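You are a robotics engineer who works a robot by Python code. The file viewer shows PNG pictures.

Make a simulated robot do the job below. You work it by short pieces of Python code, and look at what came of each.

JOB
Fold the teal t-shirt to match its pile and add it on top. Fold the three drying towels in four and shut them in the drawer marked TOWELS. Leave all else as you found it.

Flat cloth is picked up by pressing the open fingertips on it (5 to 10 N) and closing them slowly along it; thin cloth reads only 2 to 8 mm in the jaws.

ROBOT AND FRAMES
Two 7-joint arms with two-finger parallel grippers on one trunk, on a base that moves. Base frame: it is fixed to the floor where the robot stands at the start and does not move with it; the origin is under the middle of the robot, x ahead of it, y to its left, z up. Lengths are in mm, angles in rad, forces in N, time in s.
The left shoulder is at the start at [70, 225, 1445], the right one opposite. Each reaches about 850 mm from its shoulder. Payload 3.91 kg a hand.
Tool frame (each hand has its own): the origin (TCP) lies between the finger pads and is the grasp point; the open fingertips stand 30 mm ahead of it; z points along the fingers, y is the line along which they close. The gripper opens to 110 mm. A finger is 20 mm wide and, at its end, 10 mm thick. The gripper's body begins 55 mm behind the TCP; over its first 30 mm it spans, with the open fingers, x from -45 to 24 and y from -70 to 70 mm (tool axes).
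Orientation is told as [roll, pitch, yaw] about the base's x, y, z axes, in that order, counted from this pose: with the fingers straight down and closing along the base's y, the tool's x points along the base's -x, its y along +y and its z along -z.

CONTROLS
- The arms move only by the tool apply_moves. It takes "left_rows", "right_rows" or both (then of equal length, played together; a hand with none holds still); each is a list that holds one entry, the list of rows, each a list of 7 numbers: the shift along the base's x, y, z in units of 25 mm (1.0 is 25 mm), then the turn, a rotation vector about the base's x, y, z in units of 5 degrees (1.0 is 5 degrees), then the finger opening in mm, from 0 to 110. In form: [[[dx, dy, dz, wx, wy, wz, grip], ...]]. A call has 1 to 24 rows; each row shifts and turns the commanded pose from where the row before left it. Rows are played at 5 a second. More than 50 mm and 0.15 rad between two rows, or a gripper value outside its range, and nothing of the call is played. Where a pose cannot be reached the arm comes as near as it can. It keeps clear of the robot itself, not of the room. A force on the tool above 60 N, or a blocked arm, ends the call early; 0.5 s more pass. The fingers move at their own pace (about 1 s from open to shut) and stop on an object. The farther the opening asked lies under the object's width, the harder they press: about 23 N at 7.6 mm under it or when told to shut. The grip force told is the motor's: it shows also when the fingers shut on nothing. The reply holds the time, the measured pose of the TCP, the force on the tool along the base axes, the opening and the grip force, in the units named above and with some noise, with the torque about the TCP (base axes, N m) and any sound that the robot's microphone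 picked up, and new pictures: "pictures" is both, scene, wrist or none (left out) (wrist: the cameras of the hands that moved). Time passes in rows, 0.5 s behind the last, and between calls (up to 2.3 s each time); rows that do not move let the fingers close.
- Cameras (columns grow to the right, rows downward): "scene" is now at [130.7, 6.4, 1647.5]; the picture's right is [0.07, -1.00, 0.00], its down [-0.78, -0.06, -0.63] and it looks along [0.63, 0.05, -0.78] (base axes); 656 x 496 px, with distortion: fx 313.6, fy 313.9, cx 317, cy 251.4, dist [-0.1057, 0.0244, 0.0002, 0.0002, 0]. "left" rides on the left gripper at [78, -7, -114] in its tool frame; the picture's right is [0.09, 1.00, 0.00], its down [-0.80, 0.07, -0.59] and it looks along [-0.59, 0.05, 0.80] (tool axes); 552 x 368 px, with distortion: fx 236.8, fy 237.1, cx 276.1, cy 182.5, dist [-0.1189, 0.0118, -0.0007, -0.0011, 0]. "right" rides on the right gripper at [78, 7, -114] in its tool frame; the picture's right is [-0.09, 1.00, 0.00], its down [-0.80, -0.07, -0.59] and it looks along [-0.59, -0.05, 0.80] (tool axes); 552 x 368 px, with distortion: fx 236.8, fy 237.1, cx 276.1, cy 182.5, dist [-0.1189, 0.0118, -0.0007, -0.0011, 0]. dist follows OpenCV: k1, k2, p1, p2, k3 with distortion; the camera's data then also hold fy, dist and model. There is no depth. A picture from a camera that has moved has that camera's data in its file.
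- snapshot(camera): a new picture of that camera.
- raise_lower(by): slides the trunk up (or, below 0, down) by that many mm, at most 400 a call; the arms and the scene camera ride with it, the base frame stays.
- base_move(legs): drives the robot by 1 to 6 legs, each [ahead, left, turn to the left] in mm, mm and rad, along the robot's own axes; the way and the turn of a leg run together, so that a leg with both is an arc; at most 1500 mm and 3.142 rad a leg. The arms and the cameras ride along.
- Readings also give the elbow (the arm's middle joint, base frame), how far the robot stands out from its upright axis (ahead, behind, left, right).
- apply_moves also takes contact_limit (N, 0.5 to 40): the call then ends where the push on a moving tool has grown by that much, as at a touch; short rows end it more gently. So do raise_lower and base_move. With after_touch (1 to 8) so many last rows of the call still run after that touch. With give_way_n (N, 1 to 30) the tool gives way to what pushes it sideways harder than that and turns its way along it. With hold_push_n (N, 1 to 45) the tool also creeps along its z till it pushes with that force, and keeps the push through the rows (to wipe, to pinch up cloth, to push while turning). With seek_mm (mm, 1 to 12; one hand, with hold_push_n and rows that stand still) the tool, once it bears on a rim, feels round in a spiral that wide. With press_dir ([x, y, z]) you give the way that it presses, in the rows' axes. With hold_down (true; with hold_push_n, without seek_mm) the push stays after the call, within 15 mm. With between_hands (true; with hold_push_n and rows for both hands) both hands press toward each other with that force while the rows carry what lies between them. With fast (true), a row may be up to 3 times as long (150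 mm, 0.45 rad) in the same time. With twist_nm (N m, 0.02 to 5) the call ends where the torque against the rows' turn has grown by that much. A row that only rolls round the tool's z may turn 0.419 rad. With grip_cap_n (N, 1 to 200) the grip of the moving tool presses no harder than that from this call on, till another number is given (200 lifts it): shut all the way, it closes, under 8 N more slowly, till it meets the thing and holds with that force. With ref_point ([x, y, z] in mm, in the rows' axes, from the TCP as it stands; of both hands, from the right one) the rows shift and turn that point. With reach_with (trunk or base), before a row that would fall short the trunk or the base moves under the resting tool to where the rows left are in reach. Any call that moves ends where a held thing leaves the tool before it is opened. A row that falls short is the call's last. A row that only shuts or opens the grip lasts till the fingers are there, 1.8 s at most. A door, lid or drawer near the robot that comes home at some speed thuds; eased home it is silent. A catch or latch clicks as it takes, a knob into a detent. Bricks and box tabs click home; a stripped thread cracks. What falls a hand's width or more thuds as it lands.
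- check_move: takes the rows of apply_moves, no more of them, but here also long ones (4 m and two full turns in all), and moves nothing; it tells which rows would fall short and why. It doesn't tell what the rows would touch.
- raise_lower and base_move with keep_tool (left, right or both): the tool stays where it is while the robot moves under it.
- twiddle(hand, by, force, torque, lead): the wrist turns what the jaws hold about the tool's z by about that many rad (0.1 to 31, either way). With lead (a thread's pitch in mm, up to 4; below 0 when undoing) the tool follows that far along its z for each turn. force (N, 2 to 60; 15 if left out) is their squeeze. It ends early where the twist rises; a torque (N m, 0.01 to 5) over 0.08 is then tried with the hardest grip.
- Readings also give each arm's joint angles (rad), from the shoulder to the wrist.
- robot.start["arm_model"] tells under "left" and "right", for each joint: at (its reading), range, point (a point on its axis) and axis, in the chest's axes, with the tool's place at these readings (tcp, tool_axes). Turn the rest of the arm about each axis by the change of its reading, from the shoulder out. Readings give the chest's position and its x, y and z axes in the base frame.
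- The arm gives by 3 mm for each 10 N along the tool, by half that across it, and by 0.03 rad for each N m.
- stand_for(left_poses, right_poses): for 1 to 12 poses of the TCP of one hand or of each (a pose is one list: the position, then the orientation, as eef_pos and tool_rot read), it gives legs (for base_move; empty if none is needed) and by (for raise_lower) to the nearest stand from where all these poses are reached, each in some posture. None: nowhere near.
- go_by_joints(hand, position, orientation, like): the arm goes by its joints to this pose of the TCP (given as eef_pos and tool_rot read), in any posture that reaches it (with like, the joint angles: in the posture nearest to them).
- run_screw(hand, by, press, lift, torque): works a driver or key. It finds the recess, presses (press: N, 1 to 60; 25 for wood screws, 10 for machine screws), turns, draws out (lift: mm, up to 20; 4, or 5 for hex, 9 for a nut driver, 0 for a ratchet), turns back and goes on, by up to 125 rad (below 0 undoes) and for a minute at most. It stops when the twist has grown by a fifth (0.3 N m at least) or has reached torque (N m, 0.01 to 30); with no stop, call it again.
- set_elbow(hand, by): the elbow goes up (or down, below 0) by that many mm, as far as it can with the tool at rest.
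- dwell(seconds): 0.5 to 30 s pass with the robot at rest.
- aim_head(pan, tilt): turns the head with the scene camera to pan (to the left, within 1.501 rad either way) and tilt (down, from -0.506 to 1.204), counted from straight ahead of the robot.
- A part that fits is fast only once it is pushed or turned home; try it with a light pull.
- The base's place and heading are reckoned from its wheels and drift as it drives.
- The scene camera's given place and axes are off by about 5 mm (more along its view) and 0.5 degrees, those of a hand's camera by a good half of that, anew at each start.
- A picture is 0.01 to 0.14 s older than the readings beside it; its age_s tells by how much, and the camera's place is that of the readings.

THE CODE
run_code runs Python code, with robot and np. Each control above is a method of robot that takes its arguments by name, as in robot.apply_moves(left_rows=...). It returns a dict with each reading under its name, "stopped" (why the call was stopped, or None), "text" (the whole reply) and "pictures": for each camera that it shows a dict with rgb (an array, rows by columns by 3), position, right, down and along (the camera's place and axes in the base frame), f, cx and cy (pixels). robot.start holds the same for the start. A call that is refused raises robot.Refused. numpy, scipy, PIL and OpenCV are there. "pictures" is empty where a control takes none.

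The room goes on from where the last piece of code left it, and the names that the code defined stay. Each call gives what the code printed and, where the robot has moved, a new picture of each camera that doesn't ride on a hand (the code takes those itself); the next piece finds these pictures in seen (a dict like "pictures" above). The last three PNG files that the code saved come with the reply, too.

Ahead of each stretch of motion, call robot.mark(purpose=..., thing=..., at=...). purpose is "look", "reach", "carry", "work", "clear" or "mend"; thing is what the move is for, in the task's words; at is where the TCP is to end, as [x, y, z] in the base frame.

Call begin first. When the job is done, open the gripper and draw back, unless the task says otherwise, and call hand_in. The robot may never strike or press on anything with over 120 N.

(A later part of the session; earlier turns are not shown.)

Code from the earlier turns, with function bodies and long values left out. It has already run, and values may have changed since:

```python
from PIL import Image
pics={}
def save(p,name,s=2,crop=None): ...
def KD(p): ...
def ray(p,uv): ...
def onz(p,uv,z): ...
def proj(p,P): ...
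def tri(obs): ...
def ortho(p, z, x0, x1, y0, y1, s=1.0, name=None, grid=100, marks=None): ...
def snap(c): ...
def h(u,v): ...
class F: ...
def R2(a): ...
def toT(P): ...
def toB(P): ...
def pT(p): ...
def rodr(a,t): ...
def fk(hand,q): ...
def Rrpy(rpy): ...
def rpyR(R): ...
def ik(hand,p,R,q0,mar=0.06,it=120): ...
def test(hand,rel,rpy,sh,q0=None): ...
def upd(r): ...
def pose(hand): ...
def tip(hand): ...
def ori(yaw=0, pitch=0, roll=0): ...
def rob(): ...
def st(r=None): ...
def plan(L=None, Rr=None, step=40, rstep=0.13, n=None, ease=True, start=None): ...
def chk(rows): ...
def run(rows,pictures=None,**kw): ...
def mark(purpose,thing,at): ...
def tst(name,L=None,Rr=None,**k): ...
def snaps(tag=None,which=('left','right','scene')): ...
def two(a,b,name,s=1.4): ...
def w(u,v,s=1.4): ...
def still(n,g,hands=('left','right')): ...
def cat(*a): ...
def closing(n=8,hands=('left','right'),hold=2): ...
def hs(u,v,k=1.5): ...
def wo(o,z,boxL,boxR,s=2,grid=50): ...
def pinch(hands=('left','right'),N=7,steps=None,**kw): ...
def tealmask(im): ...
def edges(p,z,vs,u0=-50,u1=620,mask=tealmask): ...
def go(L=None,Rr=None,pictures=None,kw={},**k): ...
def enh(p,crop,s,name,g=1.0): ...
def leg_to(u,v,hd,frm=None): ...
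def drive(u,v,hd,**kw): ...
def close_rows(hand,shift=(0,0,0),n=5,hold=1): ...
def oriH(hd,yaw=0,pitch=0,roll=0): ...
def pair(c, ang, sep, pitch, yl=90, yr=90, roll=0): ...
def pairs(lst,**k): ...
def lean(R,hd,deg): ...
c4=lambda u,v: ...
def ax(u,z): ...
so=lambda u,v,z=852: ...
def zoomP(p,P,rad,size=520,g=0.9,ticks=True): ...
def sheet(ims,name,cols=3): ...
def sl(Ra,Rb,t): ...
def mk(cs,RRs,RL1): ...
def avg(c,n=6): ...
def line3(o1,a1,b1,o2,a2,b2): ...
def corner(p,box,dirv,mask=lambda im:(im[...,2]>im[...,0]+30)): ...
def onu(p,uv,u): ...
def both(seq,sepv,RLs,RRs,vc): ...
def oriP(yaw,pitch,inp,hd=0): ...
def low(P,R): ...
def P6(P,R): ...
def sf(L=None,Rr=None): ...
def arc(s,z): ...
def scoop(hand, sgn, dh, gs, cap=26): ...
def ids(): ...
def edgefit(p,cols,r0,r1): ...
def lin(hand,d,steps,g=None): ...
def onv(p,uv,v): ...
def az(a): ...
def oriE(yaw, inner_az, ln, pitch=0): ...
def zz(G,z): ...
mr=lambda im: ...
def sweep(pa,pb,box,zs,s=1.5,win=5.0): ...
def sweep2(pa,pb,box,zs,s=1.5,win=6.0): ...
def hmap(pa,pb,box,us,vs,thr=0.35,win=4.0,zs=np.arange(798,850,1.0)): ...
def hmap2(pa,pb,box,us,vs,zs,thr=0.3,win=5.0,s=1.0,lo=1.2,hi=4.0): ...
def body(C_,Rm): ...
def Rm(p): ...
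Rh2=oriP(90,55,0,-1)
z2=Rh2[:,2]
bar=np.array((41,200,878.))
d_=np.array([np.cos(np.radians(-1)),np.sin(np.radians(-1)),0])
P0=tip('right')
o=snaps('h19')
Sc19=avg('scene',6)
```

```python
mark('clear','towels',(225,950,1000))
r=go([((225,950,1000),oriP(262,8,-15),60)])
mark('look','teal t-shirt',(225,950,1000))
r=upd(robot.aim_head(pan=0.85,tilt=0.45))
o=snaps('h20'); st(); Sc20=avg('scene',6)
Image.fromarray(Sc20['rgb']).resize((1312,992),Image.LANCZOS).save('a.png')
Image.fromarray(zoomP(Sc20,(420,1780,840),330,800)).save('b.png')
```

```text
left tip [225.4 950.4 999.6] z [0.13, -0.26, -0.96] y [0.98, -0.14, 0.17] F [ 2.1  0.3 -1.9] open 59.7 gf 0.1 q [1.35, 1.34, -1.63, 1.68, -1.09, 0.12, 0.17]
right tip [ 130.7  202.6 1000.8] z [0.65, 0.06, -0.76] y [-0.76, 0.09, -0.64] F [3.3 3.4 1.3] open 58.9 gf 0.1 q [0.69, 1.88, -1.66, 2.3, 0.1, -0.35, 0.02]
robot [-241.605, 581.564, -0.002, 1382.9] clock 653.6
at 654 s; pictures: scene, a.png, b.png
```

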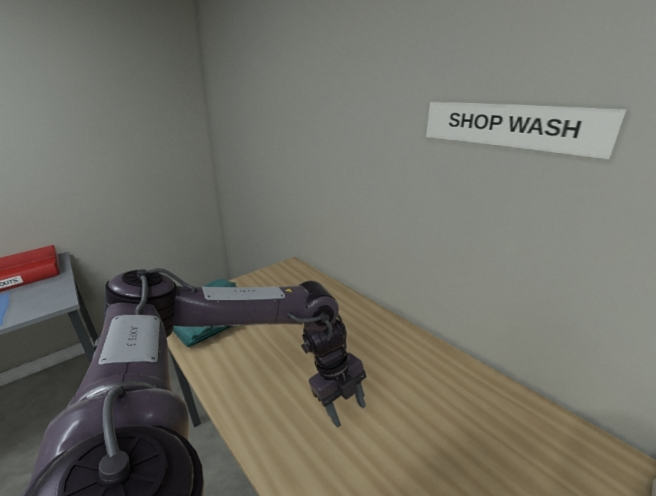

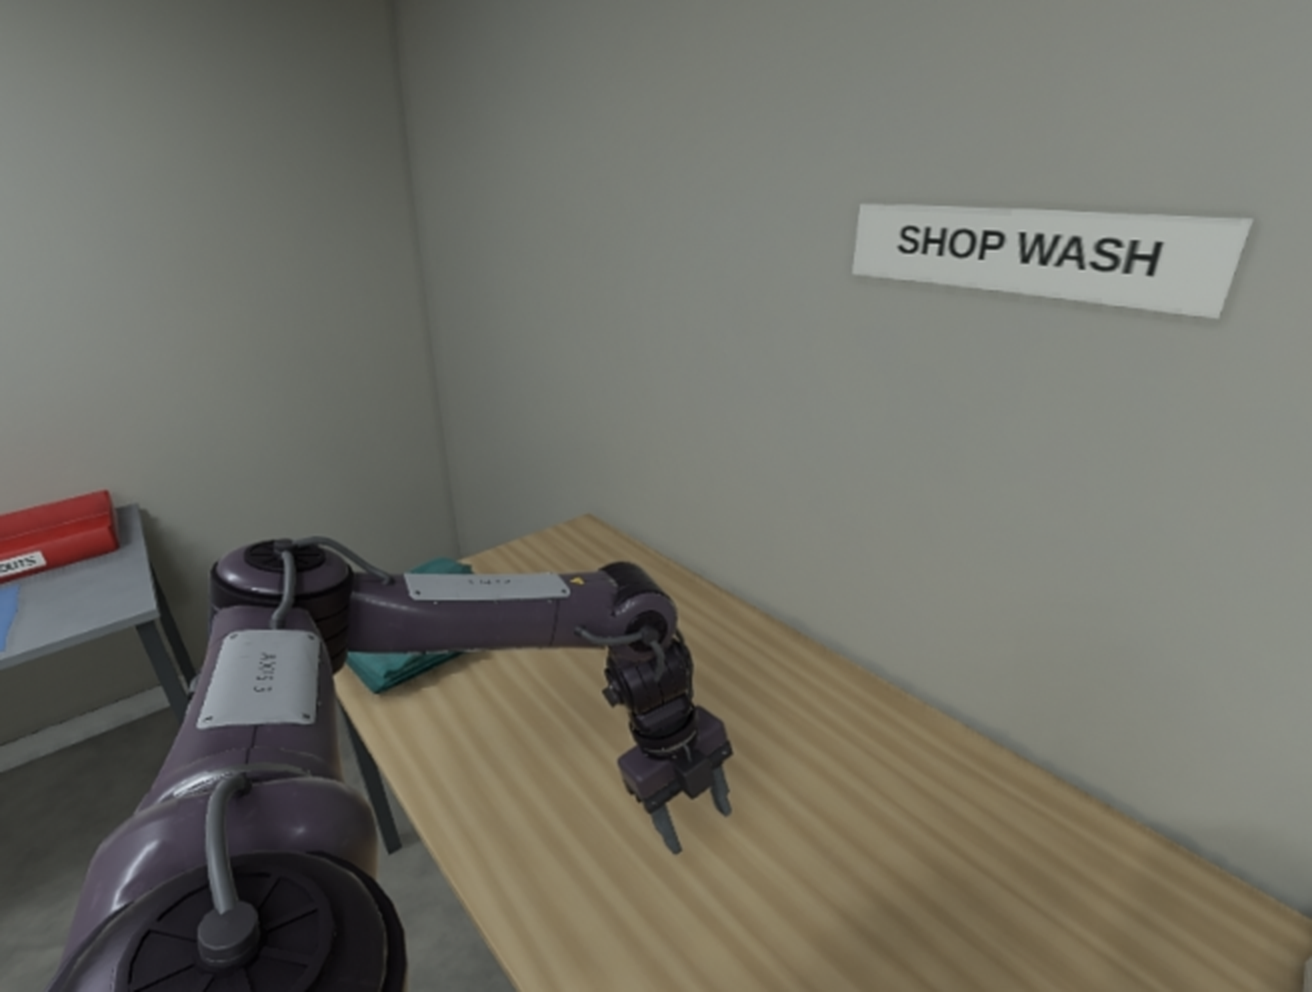

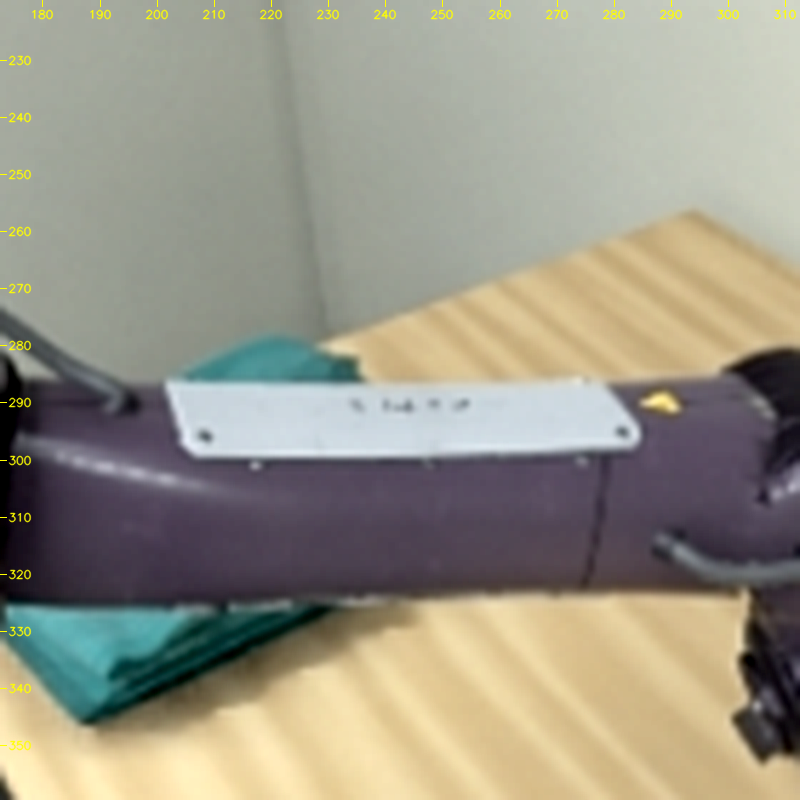

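Request:
hand_in()

```text
Handed in.
```

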